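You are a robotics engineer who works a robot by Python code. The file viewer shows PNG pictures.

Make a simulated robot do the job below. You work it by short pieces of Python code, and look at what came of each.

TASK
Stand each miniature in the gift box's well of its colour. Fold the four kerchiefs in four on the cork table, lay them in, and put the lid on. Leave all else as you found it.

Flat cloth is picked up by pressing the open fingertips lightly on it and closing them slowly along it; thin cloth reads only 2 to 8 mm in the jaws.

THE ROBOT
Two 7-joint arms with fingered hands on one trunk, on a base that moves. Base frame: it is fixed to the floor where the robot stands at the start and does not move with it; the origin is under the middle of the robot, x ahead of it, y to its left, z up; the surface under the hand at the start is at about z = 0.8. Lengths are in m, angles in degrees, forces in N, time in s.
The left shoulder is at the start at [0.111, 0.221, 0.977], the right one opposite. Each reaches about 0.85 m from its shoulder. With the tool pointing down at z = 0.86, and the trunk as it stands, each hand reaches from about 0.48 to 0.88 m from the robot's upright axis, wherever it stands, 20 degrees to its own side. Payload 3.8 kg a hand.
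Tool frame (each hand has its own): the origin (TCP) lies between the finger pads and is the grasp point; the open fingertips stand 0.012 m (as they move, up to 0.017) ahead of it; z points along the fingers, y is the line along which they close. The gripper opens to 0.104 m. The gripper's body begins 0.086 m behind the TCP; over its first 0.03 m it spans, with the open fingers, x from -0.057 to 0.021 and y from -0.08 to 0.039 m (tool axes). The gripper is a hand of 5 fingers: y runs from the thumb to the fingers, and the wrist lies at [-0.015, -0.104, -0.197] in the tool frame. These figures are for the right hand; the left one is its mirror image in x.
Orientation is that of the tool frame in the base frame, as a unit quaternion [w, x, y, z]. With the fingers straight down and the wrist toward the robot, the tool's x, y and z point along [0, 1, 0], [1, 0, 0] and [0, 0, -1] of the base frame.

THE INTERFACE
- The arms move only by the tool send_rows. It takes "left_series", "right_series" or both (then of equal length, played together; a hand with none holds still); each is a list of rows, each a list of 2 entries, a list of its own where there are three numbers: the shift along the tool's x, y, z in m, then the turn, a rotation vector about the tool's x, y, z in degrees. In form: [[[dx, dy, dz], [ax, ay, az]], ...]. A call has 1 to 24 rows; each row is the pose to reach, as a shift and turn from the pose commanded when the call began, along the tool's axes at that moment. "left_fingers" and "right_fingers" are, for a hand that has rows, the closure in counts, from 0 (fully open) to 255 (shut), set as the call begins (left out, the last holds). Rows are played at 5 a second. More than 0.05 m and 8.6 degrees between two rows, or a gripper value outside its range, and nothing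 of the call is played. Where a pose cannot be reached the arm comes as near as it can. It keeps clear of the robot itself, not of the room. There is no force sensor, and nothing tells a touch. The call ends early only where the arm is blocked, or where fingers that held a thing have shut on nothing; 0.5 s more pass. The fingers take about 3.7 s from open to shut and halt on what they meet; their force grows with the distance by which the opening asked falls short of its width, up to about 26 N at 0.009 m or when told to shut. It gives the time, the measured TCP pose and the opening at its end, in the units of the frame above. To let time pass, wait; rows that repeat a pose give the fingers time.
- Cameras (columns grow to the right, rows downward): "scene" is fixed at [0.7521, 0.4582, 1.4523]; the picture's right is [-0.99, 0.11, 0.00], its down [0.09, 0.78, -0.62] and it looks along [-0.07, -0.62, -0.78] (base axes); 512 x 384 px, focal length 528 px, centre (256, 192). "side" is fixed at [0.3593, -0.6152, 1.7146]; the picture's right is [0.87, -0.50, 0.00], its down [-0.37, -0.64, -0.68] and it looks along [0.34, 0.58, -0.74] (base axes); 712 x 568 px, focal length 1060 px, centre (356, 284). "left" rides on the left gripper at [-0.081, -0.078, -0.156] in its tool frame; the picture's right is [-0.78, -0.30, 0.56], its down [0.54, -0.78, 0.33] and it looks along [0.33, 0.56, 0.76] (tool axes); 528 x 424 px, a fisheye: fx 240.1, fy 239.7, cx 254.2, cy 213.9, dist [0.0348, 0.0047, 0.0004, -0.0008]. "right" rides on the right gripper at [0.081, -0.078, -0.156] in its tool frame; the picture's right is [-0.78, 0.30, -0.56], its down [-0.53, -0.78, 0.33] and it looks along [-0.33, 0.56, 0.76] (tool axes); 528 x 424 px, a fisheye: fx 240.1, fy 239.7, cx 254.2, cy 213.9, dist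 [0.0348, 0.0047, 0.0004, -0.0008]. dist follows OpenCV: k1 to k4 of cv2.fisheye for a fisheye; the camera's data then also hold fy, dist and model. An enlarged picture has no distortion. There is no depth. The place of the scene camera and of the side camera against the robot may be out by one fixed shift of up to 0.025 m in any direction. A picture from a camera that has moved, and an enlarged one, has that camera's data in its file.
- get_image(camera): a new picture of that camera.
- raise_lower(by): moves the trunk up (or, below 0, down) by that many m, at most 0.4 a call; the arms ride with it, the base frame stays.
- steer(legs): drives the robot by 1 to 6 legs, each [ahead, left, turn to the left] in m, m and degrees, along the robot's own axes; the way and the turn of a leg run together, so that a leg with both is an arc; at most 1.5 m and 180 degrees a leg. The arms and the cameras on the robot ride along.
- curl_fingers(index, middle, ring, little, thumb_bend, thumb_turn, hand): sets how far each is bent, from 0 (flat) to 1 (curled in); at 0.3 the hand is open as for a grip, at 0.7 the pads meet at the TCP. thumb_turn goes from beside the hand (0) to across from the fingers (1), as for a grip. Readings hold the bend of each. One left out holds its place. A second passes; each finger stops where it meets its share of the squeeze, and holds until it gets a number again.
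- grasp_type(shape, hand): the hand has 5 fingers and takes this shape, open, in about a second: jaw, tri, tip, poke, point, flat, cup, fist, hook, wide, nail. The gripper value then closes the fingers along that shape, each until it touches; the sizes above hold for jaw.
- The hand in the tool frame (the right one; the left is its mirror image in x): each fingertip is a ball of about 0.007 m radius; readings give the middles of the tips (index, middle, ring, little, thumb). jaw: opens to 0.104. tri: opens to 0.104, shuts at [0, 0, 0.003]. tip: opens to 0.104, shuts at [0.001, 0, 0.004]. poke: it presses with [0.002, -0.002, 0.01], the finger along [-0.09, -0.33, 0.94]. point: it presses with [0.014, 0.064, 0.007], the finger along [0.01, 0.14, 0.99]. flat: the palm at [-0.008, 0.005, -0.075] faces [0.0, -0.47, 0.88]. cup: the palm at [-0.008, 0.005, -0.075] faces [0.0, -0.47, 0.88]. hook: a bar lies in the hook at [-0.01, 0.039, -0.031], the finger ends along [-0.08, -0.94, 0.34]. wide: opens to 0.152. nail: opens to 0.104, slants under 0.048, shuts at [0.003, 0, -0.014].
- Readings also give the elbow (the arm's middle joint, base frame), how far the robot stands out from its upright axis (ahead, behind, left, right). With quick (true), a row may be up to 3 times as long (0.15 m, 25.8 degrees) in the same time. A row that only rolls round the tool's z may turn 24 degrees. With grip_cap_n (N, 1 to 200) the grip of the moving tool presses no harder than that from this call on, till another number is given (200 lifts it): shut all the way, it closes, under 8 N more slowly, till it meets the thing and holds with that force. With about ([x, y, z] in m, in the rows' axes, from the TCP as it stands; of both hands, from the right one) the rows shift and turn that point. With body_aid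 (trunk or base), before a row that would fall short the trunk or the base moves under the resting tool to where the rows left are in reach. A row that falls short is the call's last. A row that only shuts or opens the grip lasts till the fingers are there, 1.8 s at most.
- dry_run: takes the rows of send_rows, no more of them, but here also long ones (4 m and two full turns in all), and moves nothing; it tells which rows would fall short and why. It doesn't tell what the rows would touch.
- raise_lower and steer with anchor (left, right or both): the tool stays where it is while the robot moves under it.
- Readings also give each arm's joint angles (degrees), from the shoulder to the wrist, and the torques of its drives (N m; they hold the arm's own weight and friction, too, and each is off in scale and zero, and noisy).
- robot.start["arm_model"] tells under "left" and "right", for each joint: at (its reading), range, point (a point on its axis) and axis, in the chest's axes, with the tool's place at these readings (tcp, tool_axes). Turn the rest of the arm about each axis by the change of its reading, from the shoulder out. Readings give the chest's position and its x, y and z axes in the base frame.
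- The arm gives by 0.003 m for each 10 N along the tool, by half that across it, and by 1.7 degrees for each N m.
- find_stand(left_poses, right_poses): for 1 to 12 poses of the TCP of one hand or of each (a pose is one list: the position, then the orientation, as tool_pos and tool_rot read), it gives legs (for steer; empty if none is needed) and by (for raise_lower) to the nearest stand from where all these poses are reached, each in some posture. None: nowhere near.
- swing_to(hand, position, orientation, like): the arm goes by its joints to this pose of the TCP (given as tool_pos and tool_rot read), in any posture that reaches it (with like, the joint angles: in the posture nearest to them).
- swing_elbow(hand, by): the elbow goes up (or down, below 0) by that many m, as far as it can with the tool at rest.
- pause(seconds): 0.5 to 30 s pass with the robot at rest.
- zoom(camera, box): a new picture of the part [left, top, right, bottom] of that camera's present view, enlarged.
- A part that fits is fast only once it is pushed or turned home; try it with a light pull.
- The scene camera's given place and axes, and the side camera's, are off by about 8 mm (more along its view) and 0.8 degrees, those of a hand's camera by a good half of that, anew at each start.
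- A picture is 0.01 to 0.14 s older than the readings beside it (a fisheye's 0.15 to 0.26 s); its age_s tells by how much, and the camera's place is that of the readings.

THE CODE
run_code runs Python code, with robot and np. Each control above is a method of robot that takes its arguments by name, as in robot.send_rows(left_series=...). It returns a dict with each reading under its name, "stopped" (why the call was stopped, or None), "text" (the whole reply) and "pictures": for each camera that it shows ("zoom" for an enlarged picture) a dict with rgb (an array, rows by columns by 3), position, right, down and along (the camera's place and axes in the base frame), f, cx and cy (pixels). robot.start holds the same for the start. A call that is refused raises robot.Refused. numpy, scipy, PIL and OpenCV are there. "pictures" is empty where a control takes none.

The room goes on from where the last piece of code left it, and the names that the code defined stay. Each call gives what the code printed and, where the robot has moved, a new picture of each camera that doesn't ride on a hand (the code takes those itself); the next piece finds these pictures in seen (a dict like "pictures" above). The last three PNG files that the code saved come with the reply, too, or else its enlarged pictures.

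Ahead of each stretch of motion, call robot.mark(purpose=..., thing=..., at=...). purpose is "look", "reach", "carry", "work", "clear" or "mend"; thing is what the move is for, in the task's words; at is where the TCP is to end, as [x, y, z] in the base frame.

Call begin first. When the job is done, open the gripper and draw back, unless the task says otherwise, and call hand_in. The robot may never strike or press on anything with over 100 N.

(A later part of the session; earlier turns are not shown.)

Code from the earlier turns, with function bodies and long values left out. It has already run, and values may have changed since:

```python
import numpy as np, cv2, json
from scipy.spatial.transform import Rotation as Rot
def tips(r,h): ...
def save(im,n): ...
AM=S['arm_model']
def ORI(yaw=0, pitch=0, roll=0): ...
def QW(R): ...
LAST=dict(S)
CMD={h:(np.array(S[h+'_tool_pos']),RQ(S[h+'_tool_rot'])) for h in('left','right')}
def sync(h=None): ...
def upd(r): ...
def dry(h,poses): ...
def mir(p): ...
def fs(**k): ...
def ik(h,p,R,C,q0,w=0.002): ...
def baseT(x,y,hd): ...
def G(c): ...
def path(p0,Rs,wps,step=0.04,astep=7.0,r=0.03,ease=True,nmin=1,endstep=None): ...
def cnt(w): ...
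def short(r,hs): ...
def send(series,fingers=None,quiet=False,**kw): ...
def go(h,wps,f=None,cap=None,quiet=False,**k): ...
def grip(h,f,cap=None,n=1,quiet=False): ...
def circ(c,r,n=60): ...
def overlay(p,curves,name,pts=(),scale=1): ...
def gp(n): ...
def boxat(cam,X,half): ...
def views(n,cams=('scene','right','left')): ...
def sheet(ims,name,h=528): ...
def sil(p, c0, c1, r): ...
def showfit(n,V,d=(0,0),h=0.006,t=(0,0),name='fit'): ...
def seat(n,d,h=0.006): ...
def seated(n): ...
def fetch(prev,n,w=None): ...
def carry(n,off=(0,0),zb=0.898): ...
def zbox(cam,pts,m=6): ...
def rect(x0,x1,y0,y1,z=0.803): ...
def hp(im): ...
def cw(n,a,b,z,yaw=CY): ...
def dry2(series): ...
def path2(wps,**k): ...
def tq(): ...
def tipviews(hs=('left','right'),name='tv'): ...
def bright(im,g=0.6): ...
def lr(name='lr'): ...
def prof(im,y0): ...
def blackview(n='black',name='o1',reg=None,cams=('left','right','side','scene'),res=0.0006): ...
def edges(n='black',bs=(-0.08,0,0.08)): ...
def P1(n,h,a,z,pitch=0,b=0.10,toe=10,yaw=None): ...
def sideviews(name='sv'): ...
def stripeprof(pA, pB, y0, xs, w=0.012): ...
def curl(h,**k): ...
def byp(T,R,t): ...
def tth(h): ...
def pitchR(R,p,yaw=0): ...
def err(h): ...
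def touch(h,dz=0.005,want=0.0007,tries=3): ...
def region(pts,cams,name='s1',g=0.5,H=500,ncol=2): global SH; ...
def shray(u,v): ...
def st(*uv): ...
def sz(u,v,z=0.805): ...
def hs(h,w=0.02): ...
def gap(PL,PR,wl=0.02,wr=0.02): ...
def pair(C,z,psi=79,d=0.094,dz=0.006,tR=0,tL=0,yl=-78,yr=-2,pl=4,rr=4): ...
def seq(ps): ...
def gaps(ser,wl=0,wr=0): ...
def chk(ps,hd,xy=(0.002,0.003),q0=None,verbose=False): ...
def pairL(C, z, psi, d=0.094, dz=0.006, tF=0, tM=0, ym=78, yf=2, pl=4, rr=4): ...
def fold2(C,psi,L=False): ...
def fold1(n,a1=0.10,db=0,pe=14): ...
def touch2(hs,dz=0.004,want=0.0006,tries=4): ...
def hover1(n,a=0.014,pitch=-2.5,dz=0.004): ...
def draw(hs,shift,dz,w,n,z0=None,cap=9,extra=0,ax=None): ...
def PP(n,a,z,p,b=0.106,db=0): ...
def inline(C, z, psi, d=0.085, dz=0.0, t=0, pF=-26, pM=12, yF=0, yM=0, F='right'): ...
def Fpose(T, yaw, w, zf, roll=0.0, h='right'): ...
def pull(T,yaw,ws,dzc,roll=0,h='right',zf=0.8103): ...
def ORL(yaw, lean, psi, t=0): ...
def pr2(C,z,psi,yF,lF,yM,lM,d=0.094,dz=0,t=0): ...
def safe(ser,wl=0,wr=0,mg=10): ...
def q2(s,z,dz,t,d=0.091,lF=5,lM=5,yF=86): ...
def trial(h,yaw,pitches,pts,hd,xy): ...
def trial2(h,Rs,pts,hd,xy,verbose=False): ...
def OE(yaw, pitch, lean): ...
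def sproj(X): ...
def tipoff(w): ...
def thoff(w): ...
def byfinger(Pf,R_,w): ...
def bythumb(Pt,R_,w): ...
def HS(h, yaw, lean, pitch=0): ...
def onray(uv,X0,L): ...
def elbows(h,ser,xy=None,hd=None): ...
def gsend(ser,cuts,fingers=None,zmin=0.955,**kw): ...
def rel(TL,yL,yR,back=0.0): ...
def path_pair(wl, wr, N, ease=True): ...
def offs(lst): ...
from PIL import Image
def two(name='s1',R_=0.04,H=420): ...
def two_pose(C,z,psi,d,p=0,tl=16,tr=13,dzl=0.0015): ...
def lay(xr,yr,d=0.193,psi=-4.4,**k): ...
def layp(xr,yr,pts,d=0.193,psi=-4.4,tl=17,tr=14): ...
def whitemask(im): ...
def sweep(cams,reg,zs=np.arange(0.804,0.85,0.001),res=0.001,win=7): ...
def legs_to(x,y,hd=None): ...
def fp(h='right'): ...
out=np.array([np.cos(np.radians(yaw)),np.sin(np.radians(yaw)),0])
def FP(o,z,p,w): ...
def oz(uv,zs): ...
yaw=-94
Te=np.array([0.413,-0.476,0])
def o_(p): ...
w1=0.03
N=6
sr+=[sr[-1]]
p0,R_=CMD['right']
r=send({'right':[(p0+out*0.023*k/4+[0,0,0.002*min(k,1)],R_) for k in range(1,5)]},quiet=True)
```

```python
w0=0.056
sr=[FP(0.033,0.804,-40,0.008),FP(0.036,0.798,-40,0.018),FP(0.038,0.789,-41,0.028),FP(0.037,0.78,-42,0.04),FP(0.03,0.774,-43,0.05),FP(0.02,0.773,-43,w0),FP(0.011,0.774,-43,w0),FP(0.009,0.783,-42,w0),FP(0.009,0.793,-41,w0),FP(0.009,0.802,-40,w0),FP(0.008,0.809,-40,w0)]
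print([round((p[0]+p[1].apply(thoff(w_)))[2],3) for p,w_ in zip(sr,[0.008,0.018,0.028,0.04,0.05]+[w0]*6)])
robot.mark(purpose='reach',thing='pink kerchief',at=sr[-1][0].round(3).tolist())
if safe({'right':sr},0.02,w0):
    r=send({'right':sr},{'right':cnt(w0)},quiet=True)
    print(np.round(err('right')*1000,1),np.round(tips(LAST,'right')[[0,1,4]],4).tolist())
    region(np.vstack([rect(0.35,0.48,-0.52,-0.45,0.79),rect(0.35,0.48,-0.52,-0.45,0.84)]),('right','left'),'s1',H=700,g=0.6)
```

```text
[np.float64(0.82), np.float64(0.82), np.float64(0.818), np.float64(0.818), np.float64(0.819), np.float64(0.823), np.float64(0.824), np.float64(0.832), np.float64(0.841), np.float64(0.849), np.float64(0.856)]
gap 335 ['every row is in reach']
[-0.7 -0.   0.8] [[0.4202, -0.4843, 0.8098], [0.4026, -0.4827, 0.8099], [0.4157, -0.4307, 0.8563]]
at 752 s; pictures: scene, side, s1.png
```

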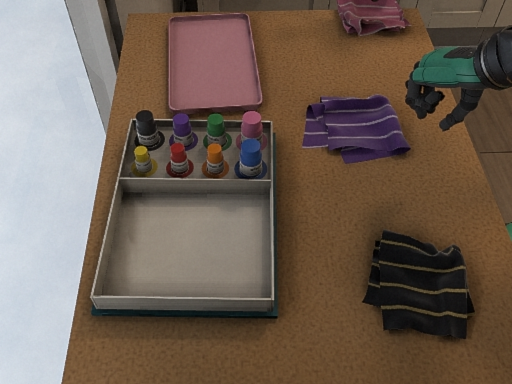

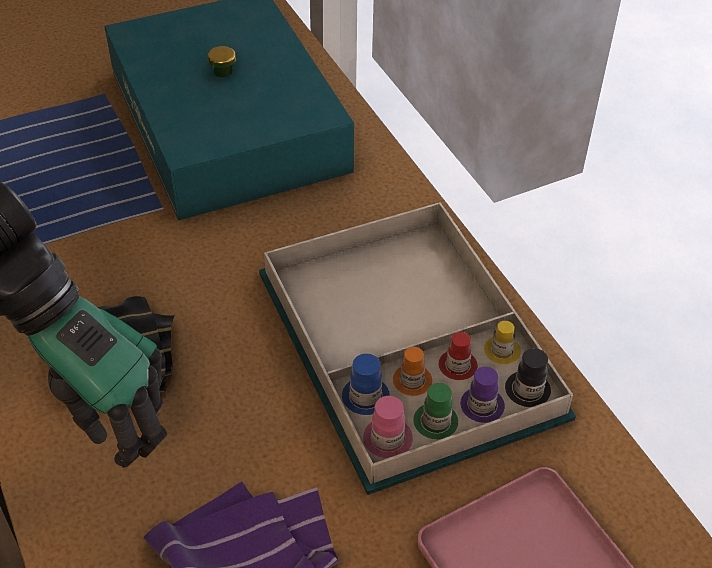

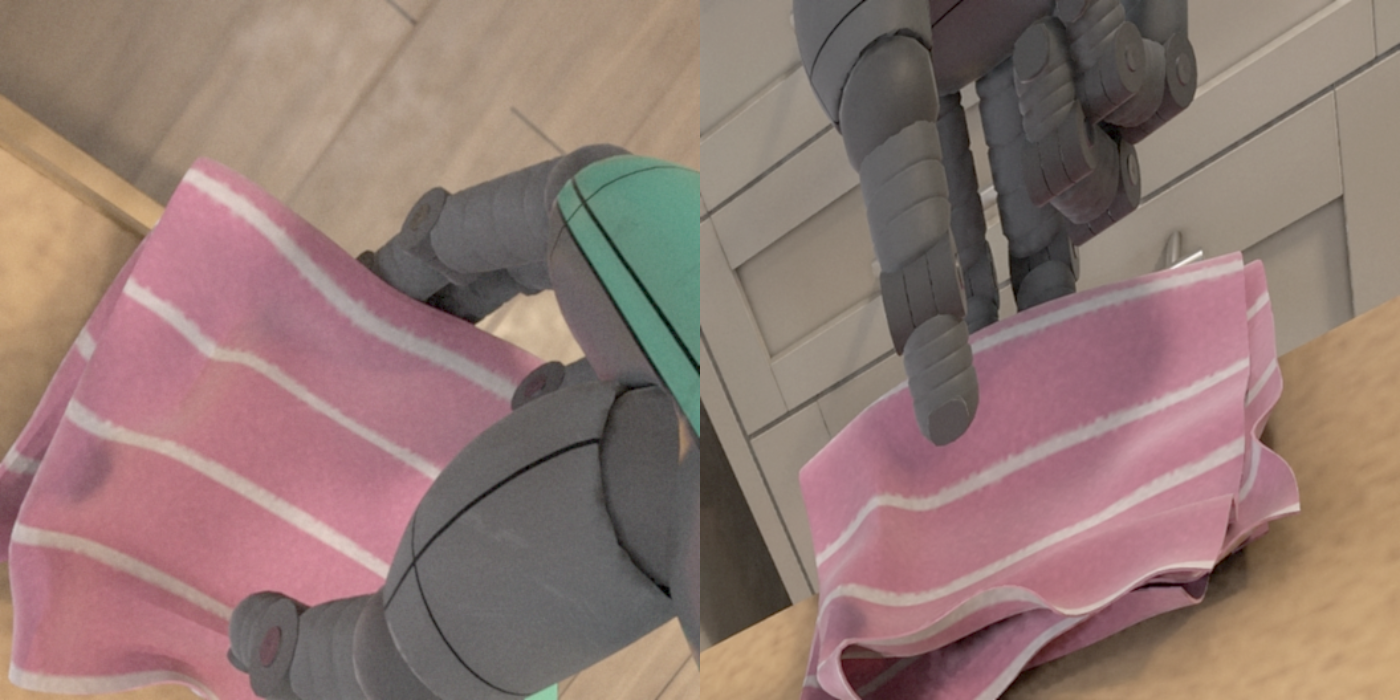

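```python
import inspect
print(Te,out,yaw,w0)
region(rect(0.33,0.50,-0.54,-0.36,0.805),['right','scene','side','left'],'s1')
a=robot.get_image(camera='scene')['pictures']['scene']['rgb'];b=robot.get_image(camera='side')['pictures']['side']['rgb']
save(np.hstack([cv2.resize(a,(757,568)),b]),'s2')
```

```text
[ 0.413 -0.476  0.   ] [-0.0698 -0.9976  0.    ] -94 0.056
side 782 is not a number from 0 to 568
at 752 s; pictures: s1.png, s2.png
```

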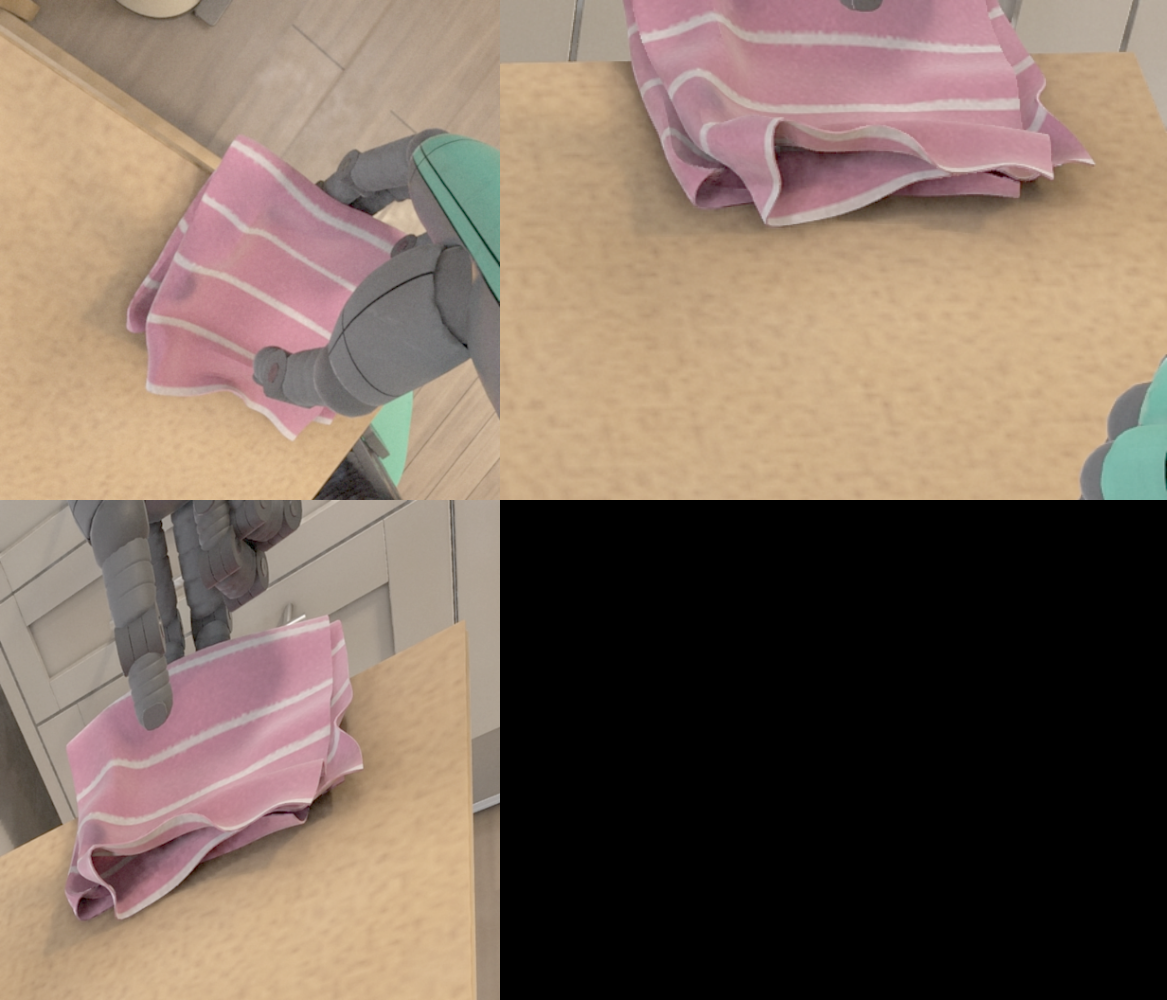

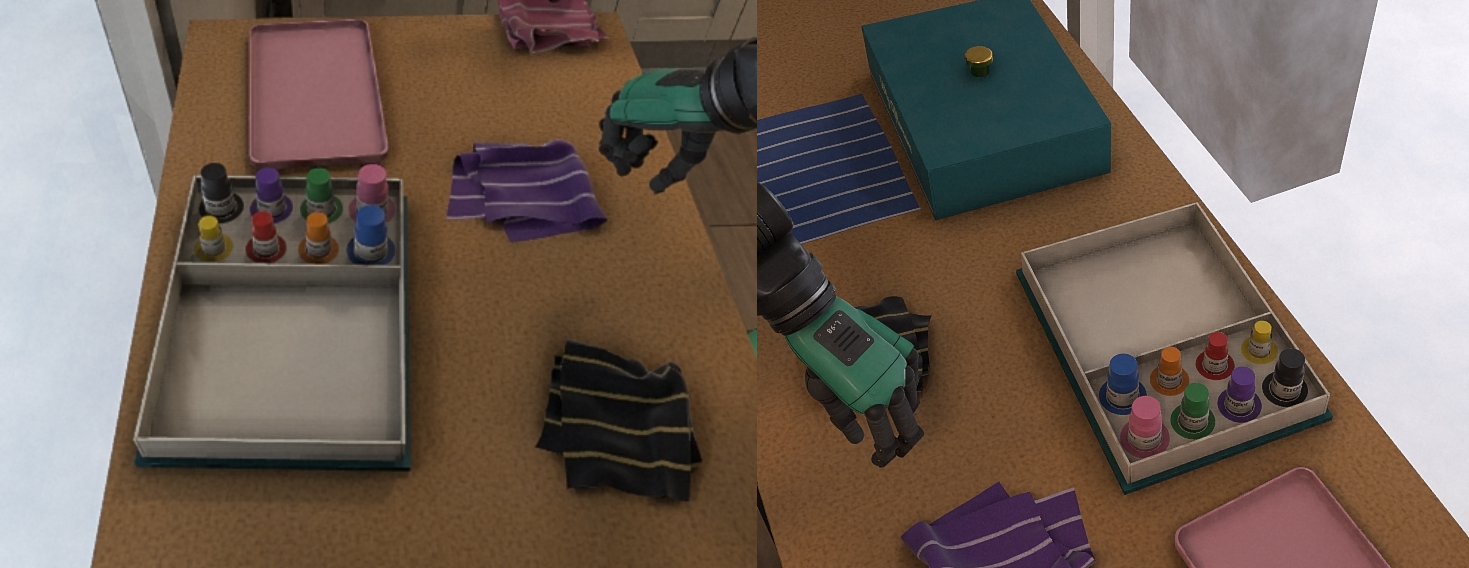

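```python
N=10
rows=[FP(0.008-0.004*k/N,0.809+0.007*k/N,-40+10*k/N,w0+(0.002-w0)*k/N) for k in range(1,N+1)]
rows+= [rows[-1]]
print(safe({'right':rows},0.02,0.02),elbows('right',rows[::5]))
robot.mark(purpose='reach',thing='pink kerchief',at=[float(x) for x in rows[-1][0]])
r=send({'right':rows},{'right':255},grip_cap_n=14)
print(np.round(tips(LAST,'right'),4))
region(rect(0.33,0.50,-0.53,-0.36,0.805)+rect(0.33,0.50,-0.53,-0.36,0.84),['right','scene','left'],'s1')
```

```text
gap 351 ['every row is in reach']
True [(np.float64(1.023), -94, 0), (np.float64(1.026), -93, 0), (np.float64(1.029), -92, 0)]
t=755.0 stopped=None
 right: pos [0.4129, -0.4747, 0.8236] err_mm [-0.2  0.4  0.1] rot_err [ 0.  -0.  -0.3] open 0.0 q [122.9, 27.6, -99.8, 60.4, 94.3, -92.5, 96.9] right joints allow a turn about the tool's z of: [30.0, -140.0]
[[ 0.4227 -0.4745  0.8199]
 [ 0.402  -0.4752  0.818 ]
 [ 0.3861 -0.4957  0.8759]
 [ 0.3752 -0.4964  0.883 ]
 [ 0.4112 -0.4647  0.8248]]
at 755 s; pictures: scene, side, s1.png
```

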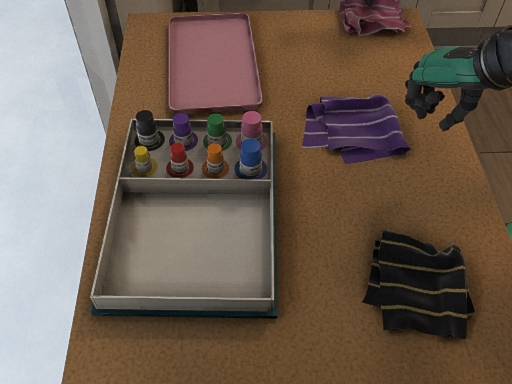

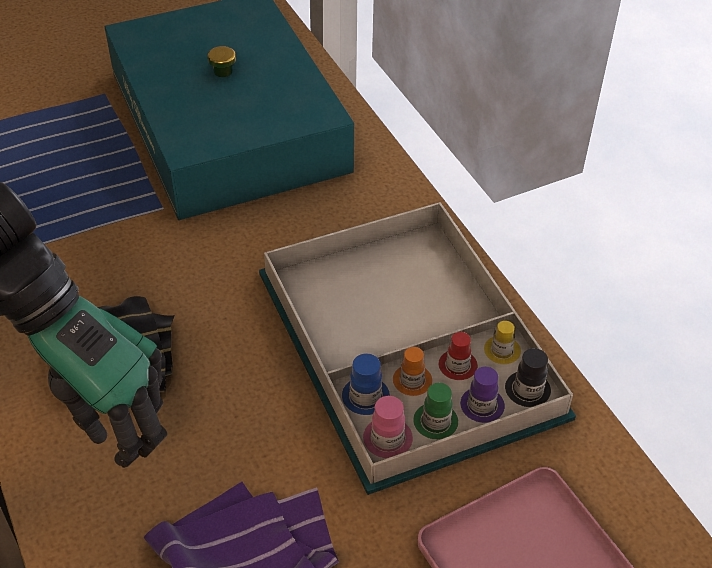

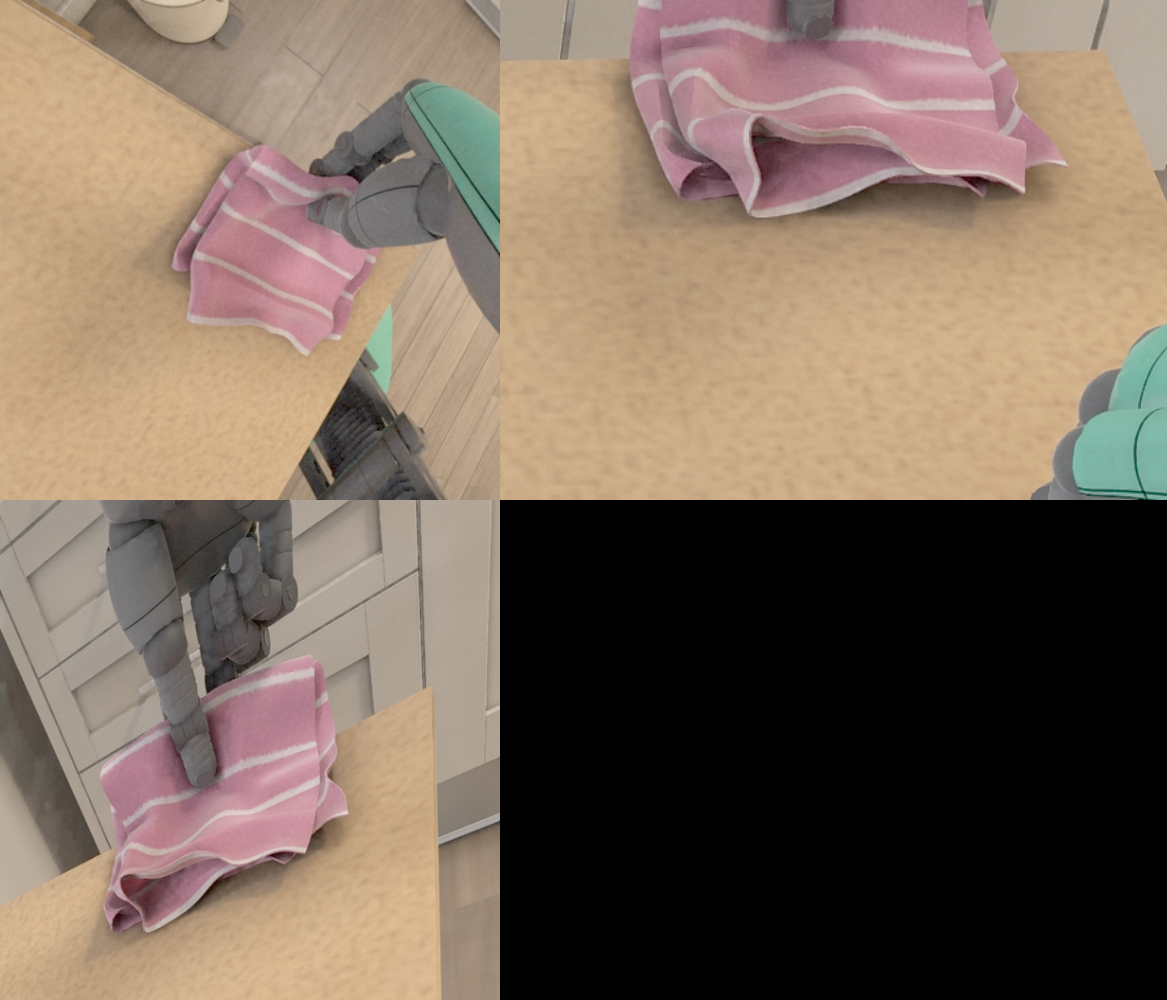

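```python
p0=CMD['right'][0]
wps=[(np.array([0.413,-0.468,0.862]),ORI(-92,-20,0)),(np.array([0.413,-0.445,0.925]),ORI(-85,-6,0))]
rows=path(*CMD['right'],wps,step=0.018)
print(len(rows),safe({'right':rows},0.02,0.0),elbows('right',rows[::3]))
robot.mark(purpose='carry',thing='pink kerchief',at=[0.413,-0.445,0.925])
r=send({'right':rows})
region(rect(0.33,0.50,-0.50,-0.38,0.805)+rect(0.33,0.50,-0.50,-0.38,0.95),['right','left','scene'],'s1')
```

```text
gap 263 ['every row is in reach']
8 True [(np.float64(1.037), -93, 0), (np.float64(1.067), -97, 0), (np.float64(1.092), -99, 0)]
t=757.4 stopped=None
 right: pos [0.4122, -0.4451, 0.9247] err_mm [-0.8 -0.1 -0.3] rot_err [0.1 0.2 0.1] open 0.0 q [136.3, 21.9, -103.3, 71.3, 82.8, -100.9, 99.0] right joints allow a turn about the tool's z of: [40.0, -160.0]
at 758 s; pictures: scene, side, s1.png
```

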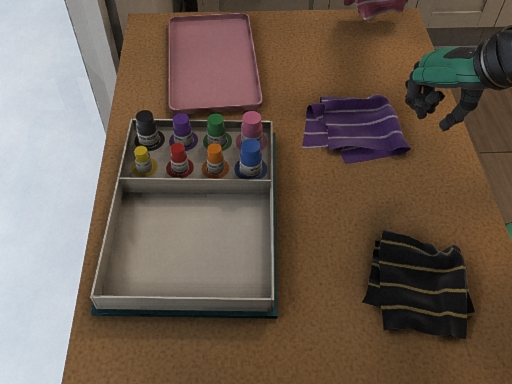

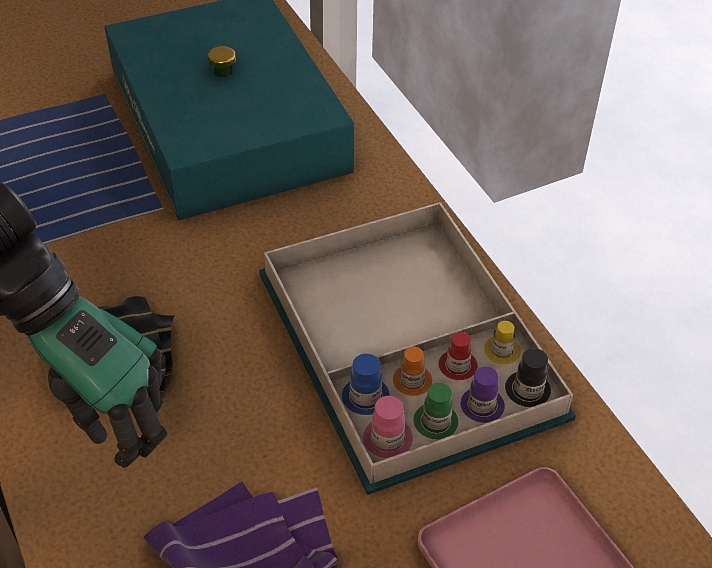

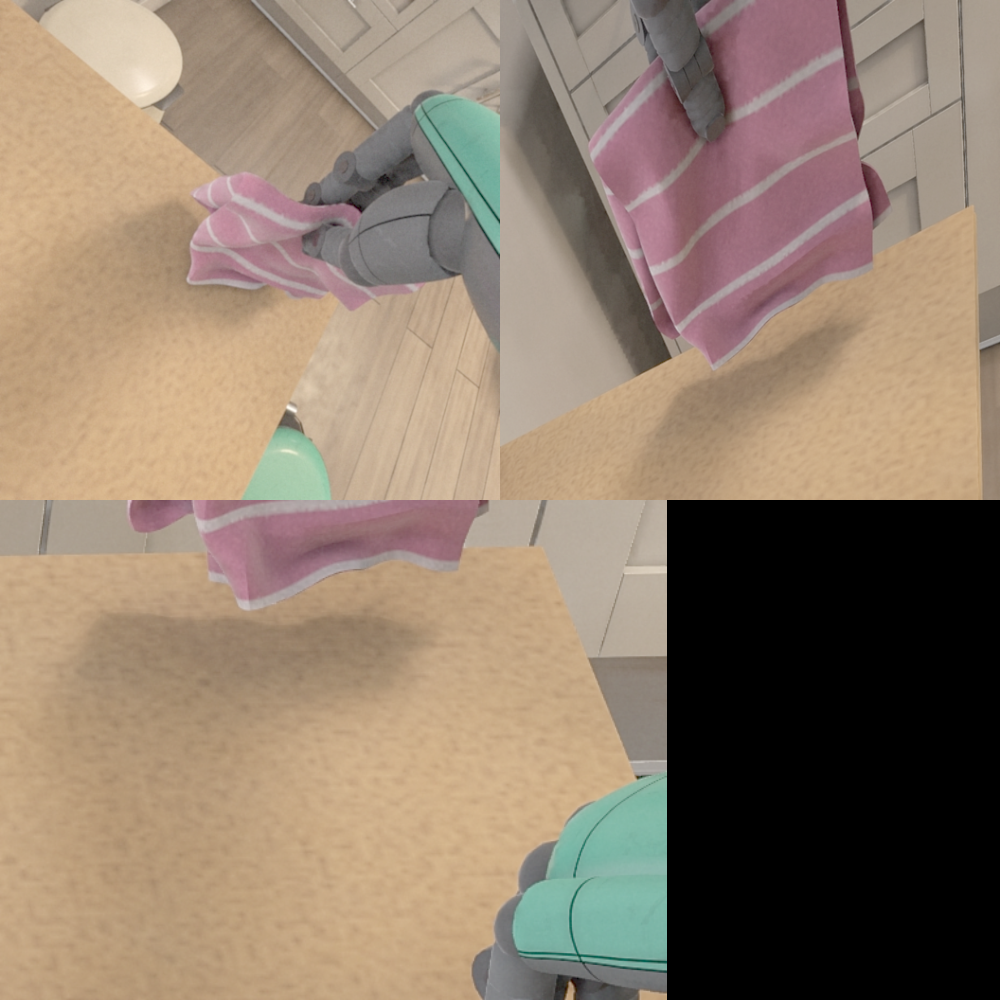

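```python
print(AM['right']['range'])
blackview('black','o1',reg=(0.32,0.66,-0.26,0.26),cams=('scene','side'),res=0.0007)
Y=0.005
pts=[(0.30,Y+0.012,0.92),(0.30,Y+0.012,0.85),(0.37,Y+0.006,0.838),(0.465,Y,0.822),(0.50,Y,0.835)]
Rs=[ORI(-4,0),ORI(-4,-5),ORI(-4,-15),ORI(-4,-30),ORI(-4,-35)]
for xy,hd in [((-0.17,-0.12),0),((-0.17,0.0),0),((-0.2,0.0),0),((-0.17,0.0),10),((-0.2,-0.1),10),((-0.2,-0.12),15),((-0.17,0.08),0),((-0.22,0.0),-10)]:
    print(xy,hd,trial2('right',Rs,pts,hd,xy))
```

```text
[[-66.0, 170.0], [-23.0, 147.0], [-147.0, 147.0], [2.0, 144.0], [-164.0, 164.0], [-115.0, 115.0], [-172.0, 172.0]]
(-0.17, -0.12) 0 r: err 46.9 margin (1, 'j2') elbow 13-98
(-0.17, 0.0) 0 r: err 5.6 margin (9, 'j4') elbow 11-119
(-0.2, 0.0) 0 r: err 29.0 margin (9, 'j4') elbow 11-113
(-0.17, 0.0) 10 r: err 0.0 margin (16, 'j4') elbow 50-128
(-0.2, -0.1) 10 r: err 25.5 margin (9, 'j4') elbow 11-107
(-0.2, -0.12) 15 r: err 15.5 margin (9, 'j4') elbow 11-108
(-0.17, 0.08) 0 r: err 0.0 margin (16, 'j4') elbow 36-128
(-0.22, 0.0) -10 r: err 80.0 margin (1, 'j2') elbow 11-100
at 758 s; pictures: o1.png
```

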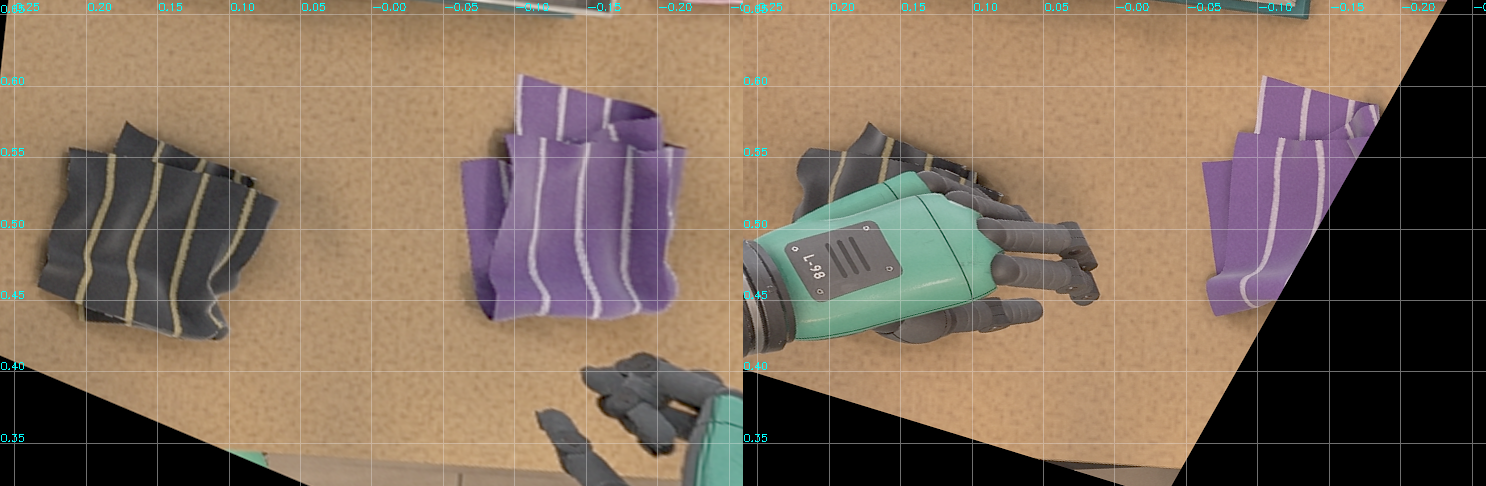

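```python
Y=0.016
pts=[(0.298,Y+0.012,0.92),(0.298,Y+0.012,0.85),(0.37,Y+0.006,0.838),(0.465,Y,0.822),(0.49,Y,0.835)]
Rs=[ORI(-4,0),ORI(-4,-5),ORI(-4,-15),ORI(-4,-30),ORI(-4,-30)]
pts2=[(0.535,-0.07,0.86),(0.535,-0.07,0.813),(0.53,-0.15,0.91),(0.54,-0.30,0.86)]
for xy,hd in [((-0.1,0.006),0),((-0.1,0.006),10),((-0.13,0.04),0),((-0.13,0.08),0),((-0.12,0.12),0),((-0.12,0.12),-10),((-0.14,0.04),10),((-0.1,0.15),-15)]:
    print(xy,hd,trial2('right',Rs,pts,hd,xy))
    for yw in (-85,-105):
        print('     T2',yw,trial2('right',[ORI(yw,0),ORI(yw,0),ORI(-50,0),ORI(0,0)],pts2,hd,xy))
```

```text
(-0.1, 0.006) 0 r: err 0.0 margin (15, 'j4') elbow 71-129
     T2 -85 r: err 0.0 margin (2, 'j6') elbow 60-103
     T2 -105 r: err 0.0 margin (1, 'j6') elbow 42-103
(-0.1, 0.006) 10 r: err 7.6 margin (1, 'j2') elbow 87-137
     T2 -85 r: err 0.0 margin (8, 'j6') elbow 77-111
     T2 -105 r: err 0.0 margin (2, 'j6') elbow 64-111
(-0.13, 0.04) 0 r: err 0.0 margin (15, 'j4') elbow 65-129
     T2 -85 r: err 0.0 margin (2, 'j6') elbow 54-94
     T2 -105 r: err 0.0 margin (1, 'j6') elbow 30-94
(-0.13, 0.08) 0 r: err 0.0 margin (10, 'j4') elbow 69-134
     T2 -85 r: err 0.0 margin (3, 'j6') elbow 60-93
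     T2 -105 r: err 0.0 margin (1, 'j6') elbow 41-93
(-0.12, 0.12) 0 r: err 0.0 margin (4, 'j4') elbow 76-140
     T2 -85 r: err 0.0 margin (3, 'j6') elbow 69-94
     T2 -105 r: err 0.0 margin (1, 'j6') elbow 53-94
(-0.12, 0.12) -10 r: err 0.0 margin (12, 'j4') elbow 60-132
     T2 -85 r: err 0.0 margin (8, 'j6') elbow 49-84
     T2 -105 r: err 0.7 margin (1, 'j6') elbow 11-84
(-0.14, 0.04) 10 r: err 0.0 margin (8, 'j4') elbow 77-136
     T2 -85 r: err 0.0 margin (7, 'j6') elbow 68-101
     T2 -105 r: err 0.0 margin (1, 'j6') elbow 53-101
(-0.1, 0.15) -15 r: err 0.0 margin (10, 'j4') elbow 61-134
     T2 -85 r: err 0.0 margin (9, 'j6') elbow 52-82
     T2 -105 r: err 0.0 margin (1, 'j6') elbow 24-82
at 758 s; pictures: none, as the robot has not moved
```

```python
x0,y0,h0=LAST['robot x, y, heading'];Rh=Rot.from_euler('z',h0,degrees=True)
tgt=np.array([x0,y0,0])+Rh.apply([0.398,0.022,0.925])
rows=path(*CMD['right'],[(tgt,ORI(-4+h0,0))],step=0.03,astep=6)
print(tgt,len(rows),elbows('right',rows[::3]))
ok=safe({'right':rows},0.02,0.0)
if ok:
    robot.mark(purpose='carry',thing='pink kerchief',at=[0.465,0.016,0.822])
    r=send({'right':rows})
    if not r['stopped']:
        r=upd(robot.steer(legs=[[0,0,-h0]]));sync();print(r['stopped'],LAST['robot x, y, heading'],CMD['right'][0],CMD['left'][0])
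c=CMD['right'][0]
region(rect(c[0]-0.06,c[0]+0.06,c[1]-0.08,c[1]+0.08,0.81)+rect(c[0]-0.06,c[0]+0.06,c[1]-0.08,c[1]+0.08,0.96),['right','left','scene','side'],'s1')
```

```text
[ 0.2581 -0.1682  0.925 ] 12 [(np.float64(1.096), -100, 0), (np.float64(1.107), -99, 0), (np.float64(1.116), -98, 0), (np.float64(1.13), -96, 0)]
gap 42 ["right hand would fall short: row 11, 12 (row 11: the arm would meet the robot's body; short by 0.011 m and 2.0 degrees; the last pose is in reach with the trunk moved by 0.05 m; with body_aid the robot looks for a place from which the rows are in reach)"]
side 734 is not a number from 0 to 568
at 758 s; pictures: scene, side, s1.png
```

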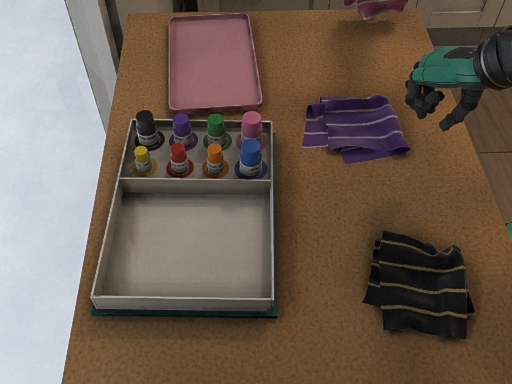

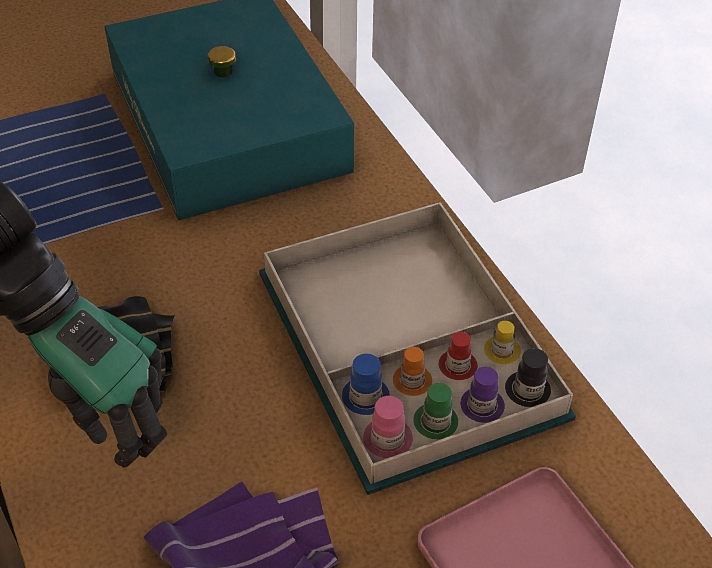

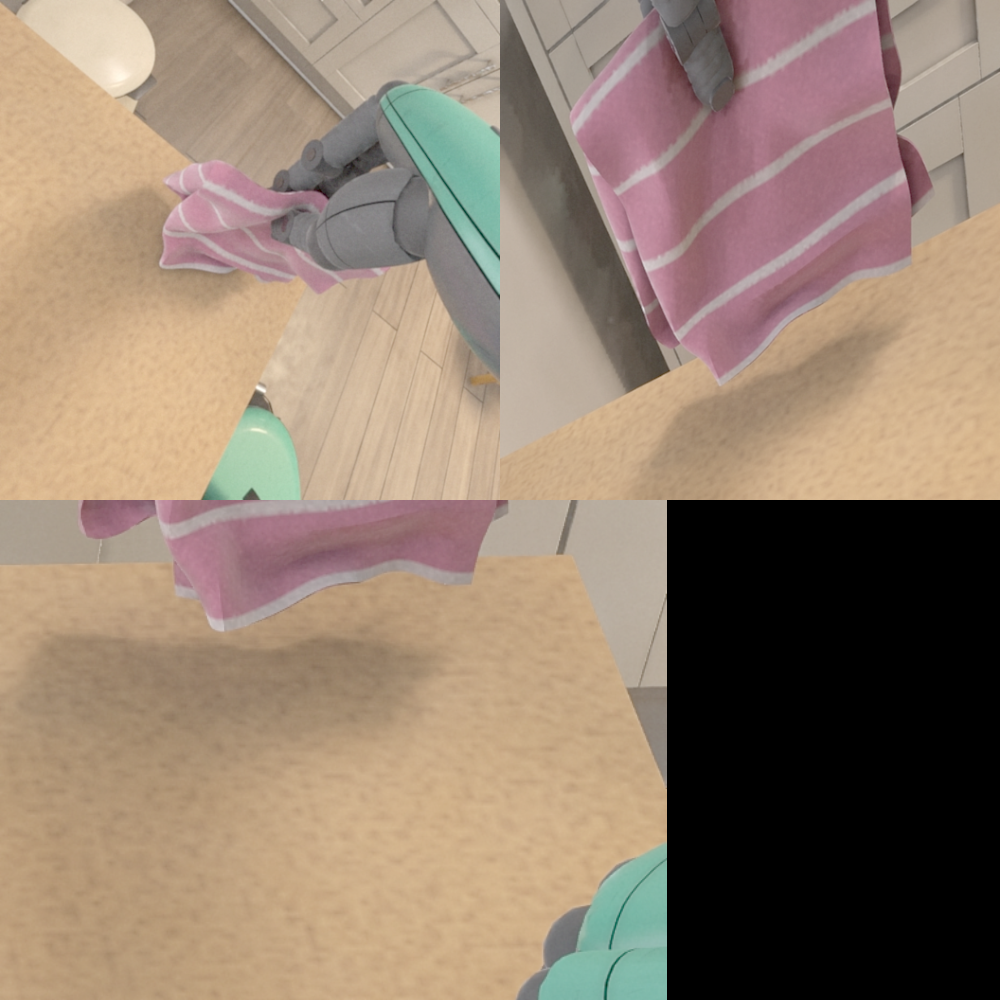

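```python
def asif(P,xy,hd):
    # world pose P as it would stand relative to the robot at (xy,hd), expressed for the present stand
    x0,y0,h0=LAST['robot x, y, heading'];Rd=Rot.from_euler('z',h0-hd,degrees=True)
    return (np.array([x0,y0,0])+Rd.apply(np.array(P[0],float)-[xy[0],xy[1],0]),Rd*P[1])
def dryas(h,Ps,xy,hd):
    return [l[:230] for l in dry2({h:[asif(P,xy,hd) for P in Ps]}).split('\n') if 'fingertips' not in l]
for xy,hd in [((-0.14,0.06),0),((-0.16,0.06),0),((-0.15,0.10),0),((-0.15,0.06),5)]:
    Ps=list(zip(pts,Rs))
    print(xy,hd,dryas('right',Ps,xy,hd),trial2('right',Rs,pts,hd,xy))
    print('     T2',trial2('right',[ORI(-90,0),ORI(-90,0),ORI(-50,0),ORI(0,0)],pts2,hd,xy))
```

```text
(-0.14, 0.06) 0 ['every row is in reach'] r: err 0.0 margin (14, 'j4') elbow 63-130
     T2 r: err 0.0 margin (2, 'j6') elbow 48-91
(-0.16, 0.06) 0 ['every row is in reach'] r: err 0.0 margin (17, 'j4') elbow 55-127
     T2 r: err 0.0 margin (4, 'j6') elbow 34-85
(-0.15, 0.1) 0 ['every row is in reach'] r: err 0.0 margin (11, 'j4') elbow 64-133
     T2 r: err 0.0 margin (4, 'j6') elbow 49-87
(-0.15, 0.06) 5 ['every row is in reach'] r: err 0.0 margin (11, 'j4') elbow 68-133
     T2 r: err 0.0 margin (1, 'j6') elbow 54-93
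at 758 s; pictures: scene, side
```

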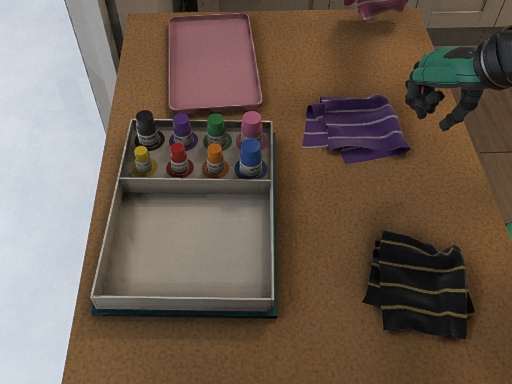

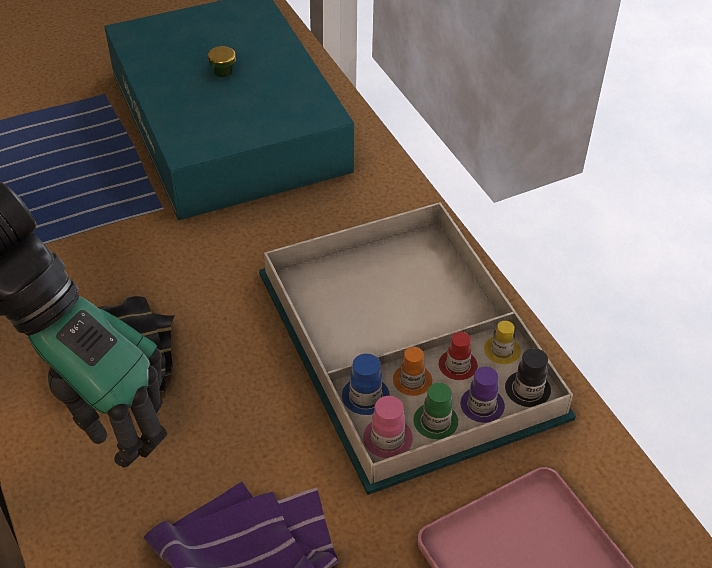

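```python
print({k:v for k,v in LAST.items() if 'stands' in k or 'elbow' in k or 'robot' in k})
import linecache,re
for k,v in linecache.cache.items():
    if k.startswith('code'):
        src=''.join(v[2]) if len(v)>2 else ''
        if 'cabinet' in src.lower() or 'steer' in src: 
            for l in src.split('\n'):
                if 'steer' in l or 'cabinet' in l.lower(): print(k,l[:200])
a=robot.get_image(camera='left')['pictures']['left']['rgb'];b=robot.get_image(camera='right')['pictures']['right']['rgb']
save(np.hstack([a,b]),'s1')
```

```text
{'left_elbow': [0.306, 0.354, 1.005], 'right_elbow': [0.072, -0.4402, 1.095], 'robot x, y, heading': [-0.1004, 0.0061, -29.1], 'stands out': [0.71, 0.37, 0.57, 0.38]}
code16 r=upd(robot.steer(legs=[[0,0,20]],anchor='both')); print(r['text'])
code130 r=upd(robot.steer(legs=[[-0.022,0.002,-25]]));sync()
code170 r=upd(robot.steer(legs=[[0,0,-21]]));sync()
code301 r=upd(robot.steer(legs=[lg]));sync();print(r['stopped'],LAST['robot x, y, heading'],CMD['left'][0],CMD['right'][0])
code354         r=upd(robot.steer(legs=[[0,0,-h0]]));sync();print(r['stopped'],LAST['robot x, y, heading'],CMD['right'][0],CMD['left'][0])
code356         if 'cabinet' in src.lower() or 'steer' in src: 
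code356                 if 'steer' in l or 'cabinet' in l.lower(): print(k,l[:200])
at 758 s; pictures: s1.png
```

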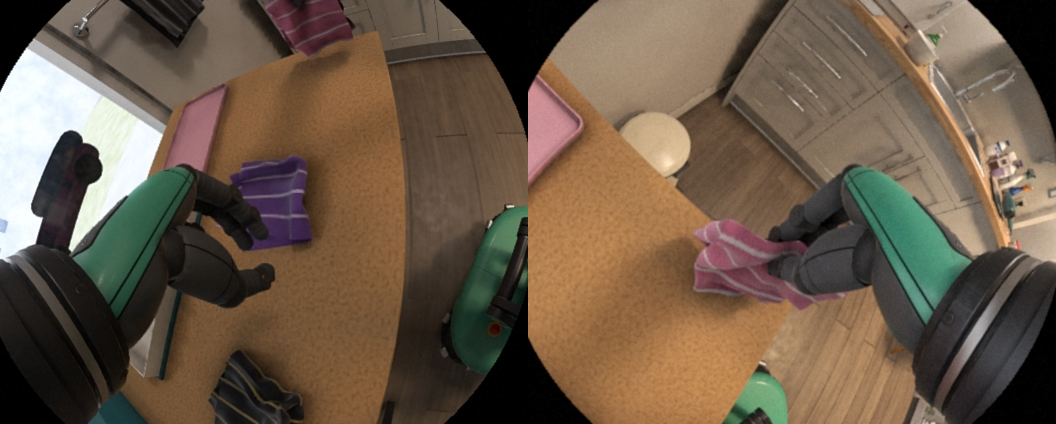

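```python
import os
print(sorted(os.listdir('/workdir')))
ps=robot.start['pictures'];print(ps.keys(),{k:robot.start[k] for k in robot.start if 'elbow' in k or 'stands' in k})
c=[(k,type(v)) for k,v in globals().items() if isinstance(v,dict) and 'rgb' in v];print([(k,np.round(globals()[k]['position'],2).tolist(),np.round(globals()[k]['along'],2).tolist()) for k,_ in c])
if 'left' in ps: save(np.hstack([bright(ps['left']['rgb']),bright(ps['right']['rgb'])]),'s1')
```

```text
['b1.png', 'b2.png', 'b3.png', 'b4.png', 'b5.png', 'e1.png', 'e2.png', 'e3.png', 'fit.png', 'h1.png', 'h1o.png', 'h2.png', 'h2o.png', 'h3.png', 'hc.png', 'k1.png', 'k2.png', 'kb.png', 'kl.png', 'l.png', 'left0.png', 'lr.png', 'o1.png', 'o2.png', 'pics', 'r.png', 'right0.png', 'runs', 's1.png', 's2.png', 's3.png', 'scene0.png', 'seat.png', 'side0.png', 'sv.png', 't1.png', 't2.png', 't3.png', 'tv.png', 'v1.png', 'vleft.png', 'vright.png', 'vscene.png', 'z1.png', 'z2.png', 'z3.png', 'z4.png', 'z5.png', 'z6.png', 'z7.png', 'z8.png', 'z9.png', 'za.png', 'zb.png', 'zc.png', 'zd.png', 'ze.png', 'zr.png']
dict_keys(['scene', 'right', 'left', 'side']) {'left_elbow': [0.2961, 0.4468, 1.0067], 'right_elbow': [0.263, -0.4722, 0.995], 'stands out': [0.63, 0.32, 0.52, 0.54]}
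[('z1', [0.75, 0.46, 1.45], [-0.07, -0.62, -0.78]), ('z2', [0.75, 0.46, 1.45], [-0.07, -0.62, -0.78]), ('z3', [0.36, -0.62, 1.71], [0.34, 0.58, -0.74]), ('z4', [0.36, -0.62, 1.71], [0.34, 0.58, -0.74]), ('z5', [0.75, 0.46, 1.45], [-0.07, -0.62, -0.78]), ('z6', [0.36, -0.62, 1.71], [0.34, 0.58, -0.74]), ('z7', [0.47, 0.11, 1.13], [0.56, 0.33, -0.76]), ('z8', [0.4, -0.1, 1.09], [0.55, -0.33, -0.76]), ('z9', [0.47, 0.11, 1.13], [0.56, 0.33, -0.76]), ('za', [0.36, -0.62, 1.71], [0.34, 0.58, -0.74]), ('zb', [0.75, 0.46, 1.45], [-0.07, -0.62, -0.78]), ('zc', [0.75, 0.46, 1.45], [-0.07, -0.62, -0.78]), ('zd', [0.47, 0.11, 1.13], [0.56, 0.33, -0.76]), ('ze', [0.4, -0.1, 1.09], [0.55, -0.33, -0.76]), ('t1', [0.75, 0.46, 1.45], [-0.07, -0.62, -0.78]), ('t2', [0.75, 0.46, 1.45], [-0.07, -0.62, -0.78]), ('t3', [0.47, 0.11, 1.13], [0.56, 0.33, -0.76]), ('c1', [0.75, 0.46, 1.43], [-0.07, -0.61, -0.79]), ('c4', [0.35, -0.61, 1.7], [0.34, 0.59, -0.73]), ('b1', [0.4, -0.1, 1.09], [0.55, -0.33, -0.76]), ('b2', [0.47, 0.11, 1.13], [0.56, 0.33, -0.76]), ('b3', [0.75, 0.46, 1.45], [-0.07, -0.62, -0.78]), ('cb1', [0.4, -0.1, 1.09], [0.56, -0.33, -0.76]), ('cb2', [0.47, 0.11, 1.13], [0.56, 0.34, -0.76]), ('b4', [0.47, 0.11, 1.13], [0.56, 0.33, -0.76]), ('b5', [0.4, -0.1, 1.09], [0.55, -0.33, -0.76]), ('h1', [0.69, -0.28, 1.06], [0.55, -0.34, -0.76]), ('h2', [0.69, -0.28, 1.03], [0.55, -0.34, -0.76]), ('h3', [0.69, -0.28, 1.06], [0.55, -0.34, -0.76]), ('k1', [0.36, -0.62, 1.71], [0.34, 0.58, -0.74]), ('k2', [0.75, 0.46, 1.45], [-0.07, -0.62, -0.78]), ('kb', [0.47, 0.11, 1.13], [0.56, 0.34, -0.75]), ('kl', [0.47, 0.11, 1.13], [0.56, 0.34, -0.75]), ('e1', [0.47, 0.11, 1.13], [0.56, 0.35, -0.76]), ('e2', [0.47, 0.11, 1.13], [0.56, 0.35, -0.76]), ('e3', [0.77, -0.04, 1.03], [0.55, -0.33, -0.76]), ('Sd',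 [0.36, -0.6, 1.71], [0.34, 0.59, -0.73]), ('Sd2', [0.36, -0.6, 1.71], [0.34, 0.59, -0.73]), ('pc', [0.75, 0.46, 1.43], [-0.07, -0.61, -0.79]), ('pL', [0.47, -0.3, 1.1], [0.66, 0.19, -0.73]), ('pR', [0.47, -0.38, 1.1], [0.63, -0.28, -0.73]), ('ps_', [0.75, 0.46, 1.43], [-0.07, -0.61, -0.79])]
at 758 s; pictures: s1.png
```

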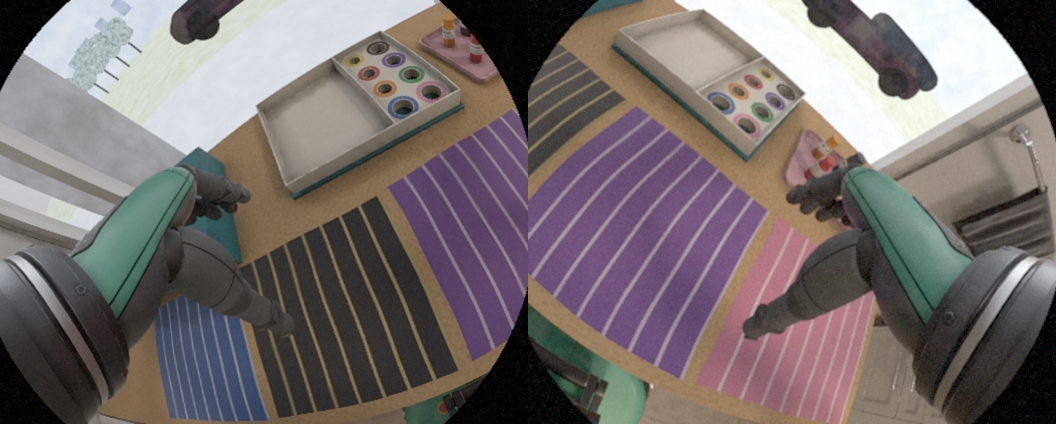

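```python
ims=[]
for n in ['vleft','l','lr','hc','s3','o2']:
    im=np.array(Image.open(f'/workdir/{n}.png').convert('RGB'));print(n,im.shape);s=min(400/im.shape[0],600/im.shape[1]);im=cv2.resize(im,None,fx=s,fy=s);ims.append(np.pad(im,((0,400-im.shape[0]),(0,600-im.shape[1]),(0,0))))
save(np.vstack([np.hstack(ims[:3]),np.hstack(ims[3:])]),'s1')
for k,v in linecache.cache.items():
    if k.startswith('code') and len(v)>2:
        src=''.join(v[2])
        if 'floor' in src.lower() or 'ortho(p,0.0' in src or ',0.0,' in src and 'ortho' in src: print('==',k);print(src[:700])
```

```text
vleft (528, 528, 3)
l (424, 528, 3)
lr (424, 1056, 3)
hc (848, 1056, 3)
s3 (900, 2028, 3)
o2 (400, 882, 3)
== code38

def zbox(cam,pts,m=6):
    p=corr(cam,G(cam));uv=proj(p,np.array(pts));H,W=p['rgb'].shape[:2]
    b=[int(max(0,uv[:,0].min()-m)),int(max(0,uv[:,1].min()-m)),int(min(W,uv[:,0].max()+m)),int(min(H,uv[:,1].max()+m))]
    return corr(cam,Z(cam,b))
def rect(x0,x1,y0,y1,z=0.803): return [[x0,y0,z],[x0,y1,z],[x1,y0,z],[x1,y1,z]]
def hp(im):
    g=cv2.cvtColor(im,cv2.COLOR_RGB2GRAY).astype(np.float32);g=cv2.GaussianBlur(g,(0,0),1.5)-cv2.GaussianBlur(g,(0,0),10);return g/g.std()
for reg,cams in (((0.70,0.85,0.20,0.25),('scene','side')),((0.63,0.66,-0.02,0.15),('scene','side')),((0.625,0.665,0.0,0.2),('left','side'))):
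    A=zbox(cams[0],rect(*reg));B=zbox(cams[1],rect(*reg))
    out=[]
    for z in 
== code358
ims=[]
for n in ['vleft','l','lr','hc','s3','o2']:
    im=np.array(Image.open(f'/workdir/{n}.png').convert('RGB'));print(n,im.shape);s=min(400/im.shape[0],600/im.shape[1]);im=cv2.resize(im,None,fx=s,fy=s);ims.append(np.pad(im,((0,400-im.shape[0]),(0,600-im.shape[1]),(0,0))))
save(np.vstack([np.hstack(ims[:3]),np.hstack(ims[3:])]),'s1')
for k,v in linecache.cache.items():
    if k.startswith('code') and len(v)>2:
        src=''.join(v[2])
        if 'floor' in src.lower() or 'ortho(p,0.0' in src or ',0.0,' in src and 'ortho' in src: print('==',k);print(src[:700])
at 758 s; pictures: s1.png
```

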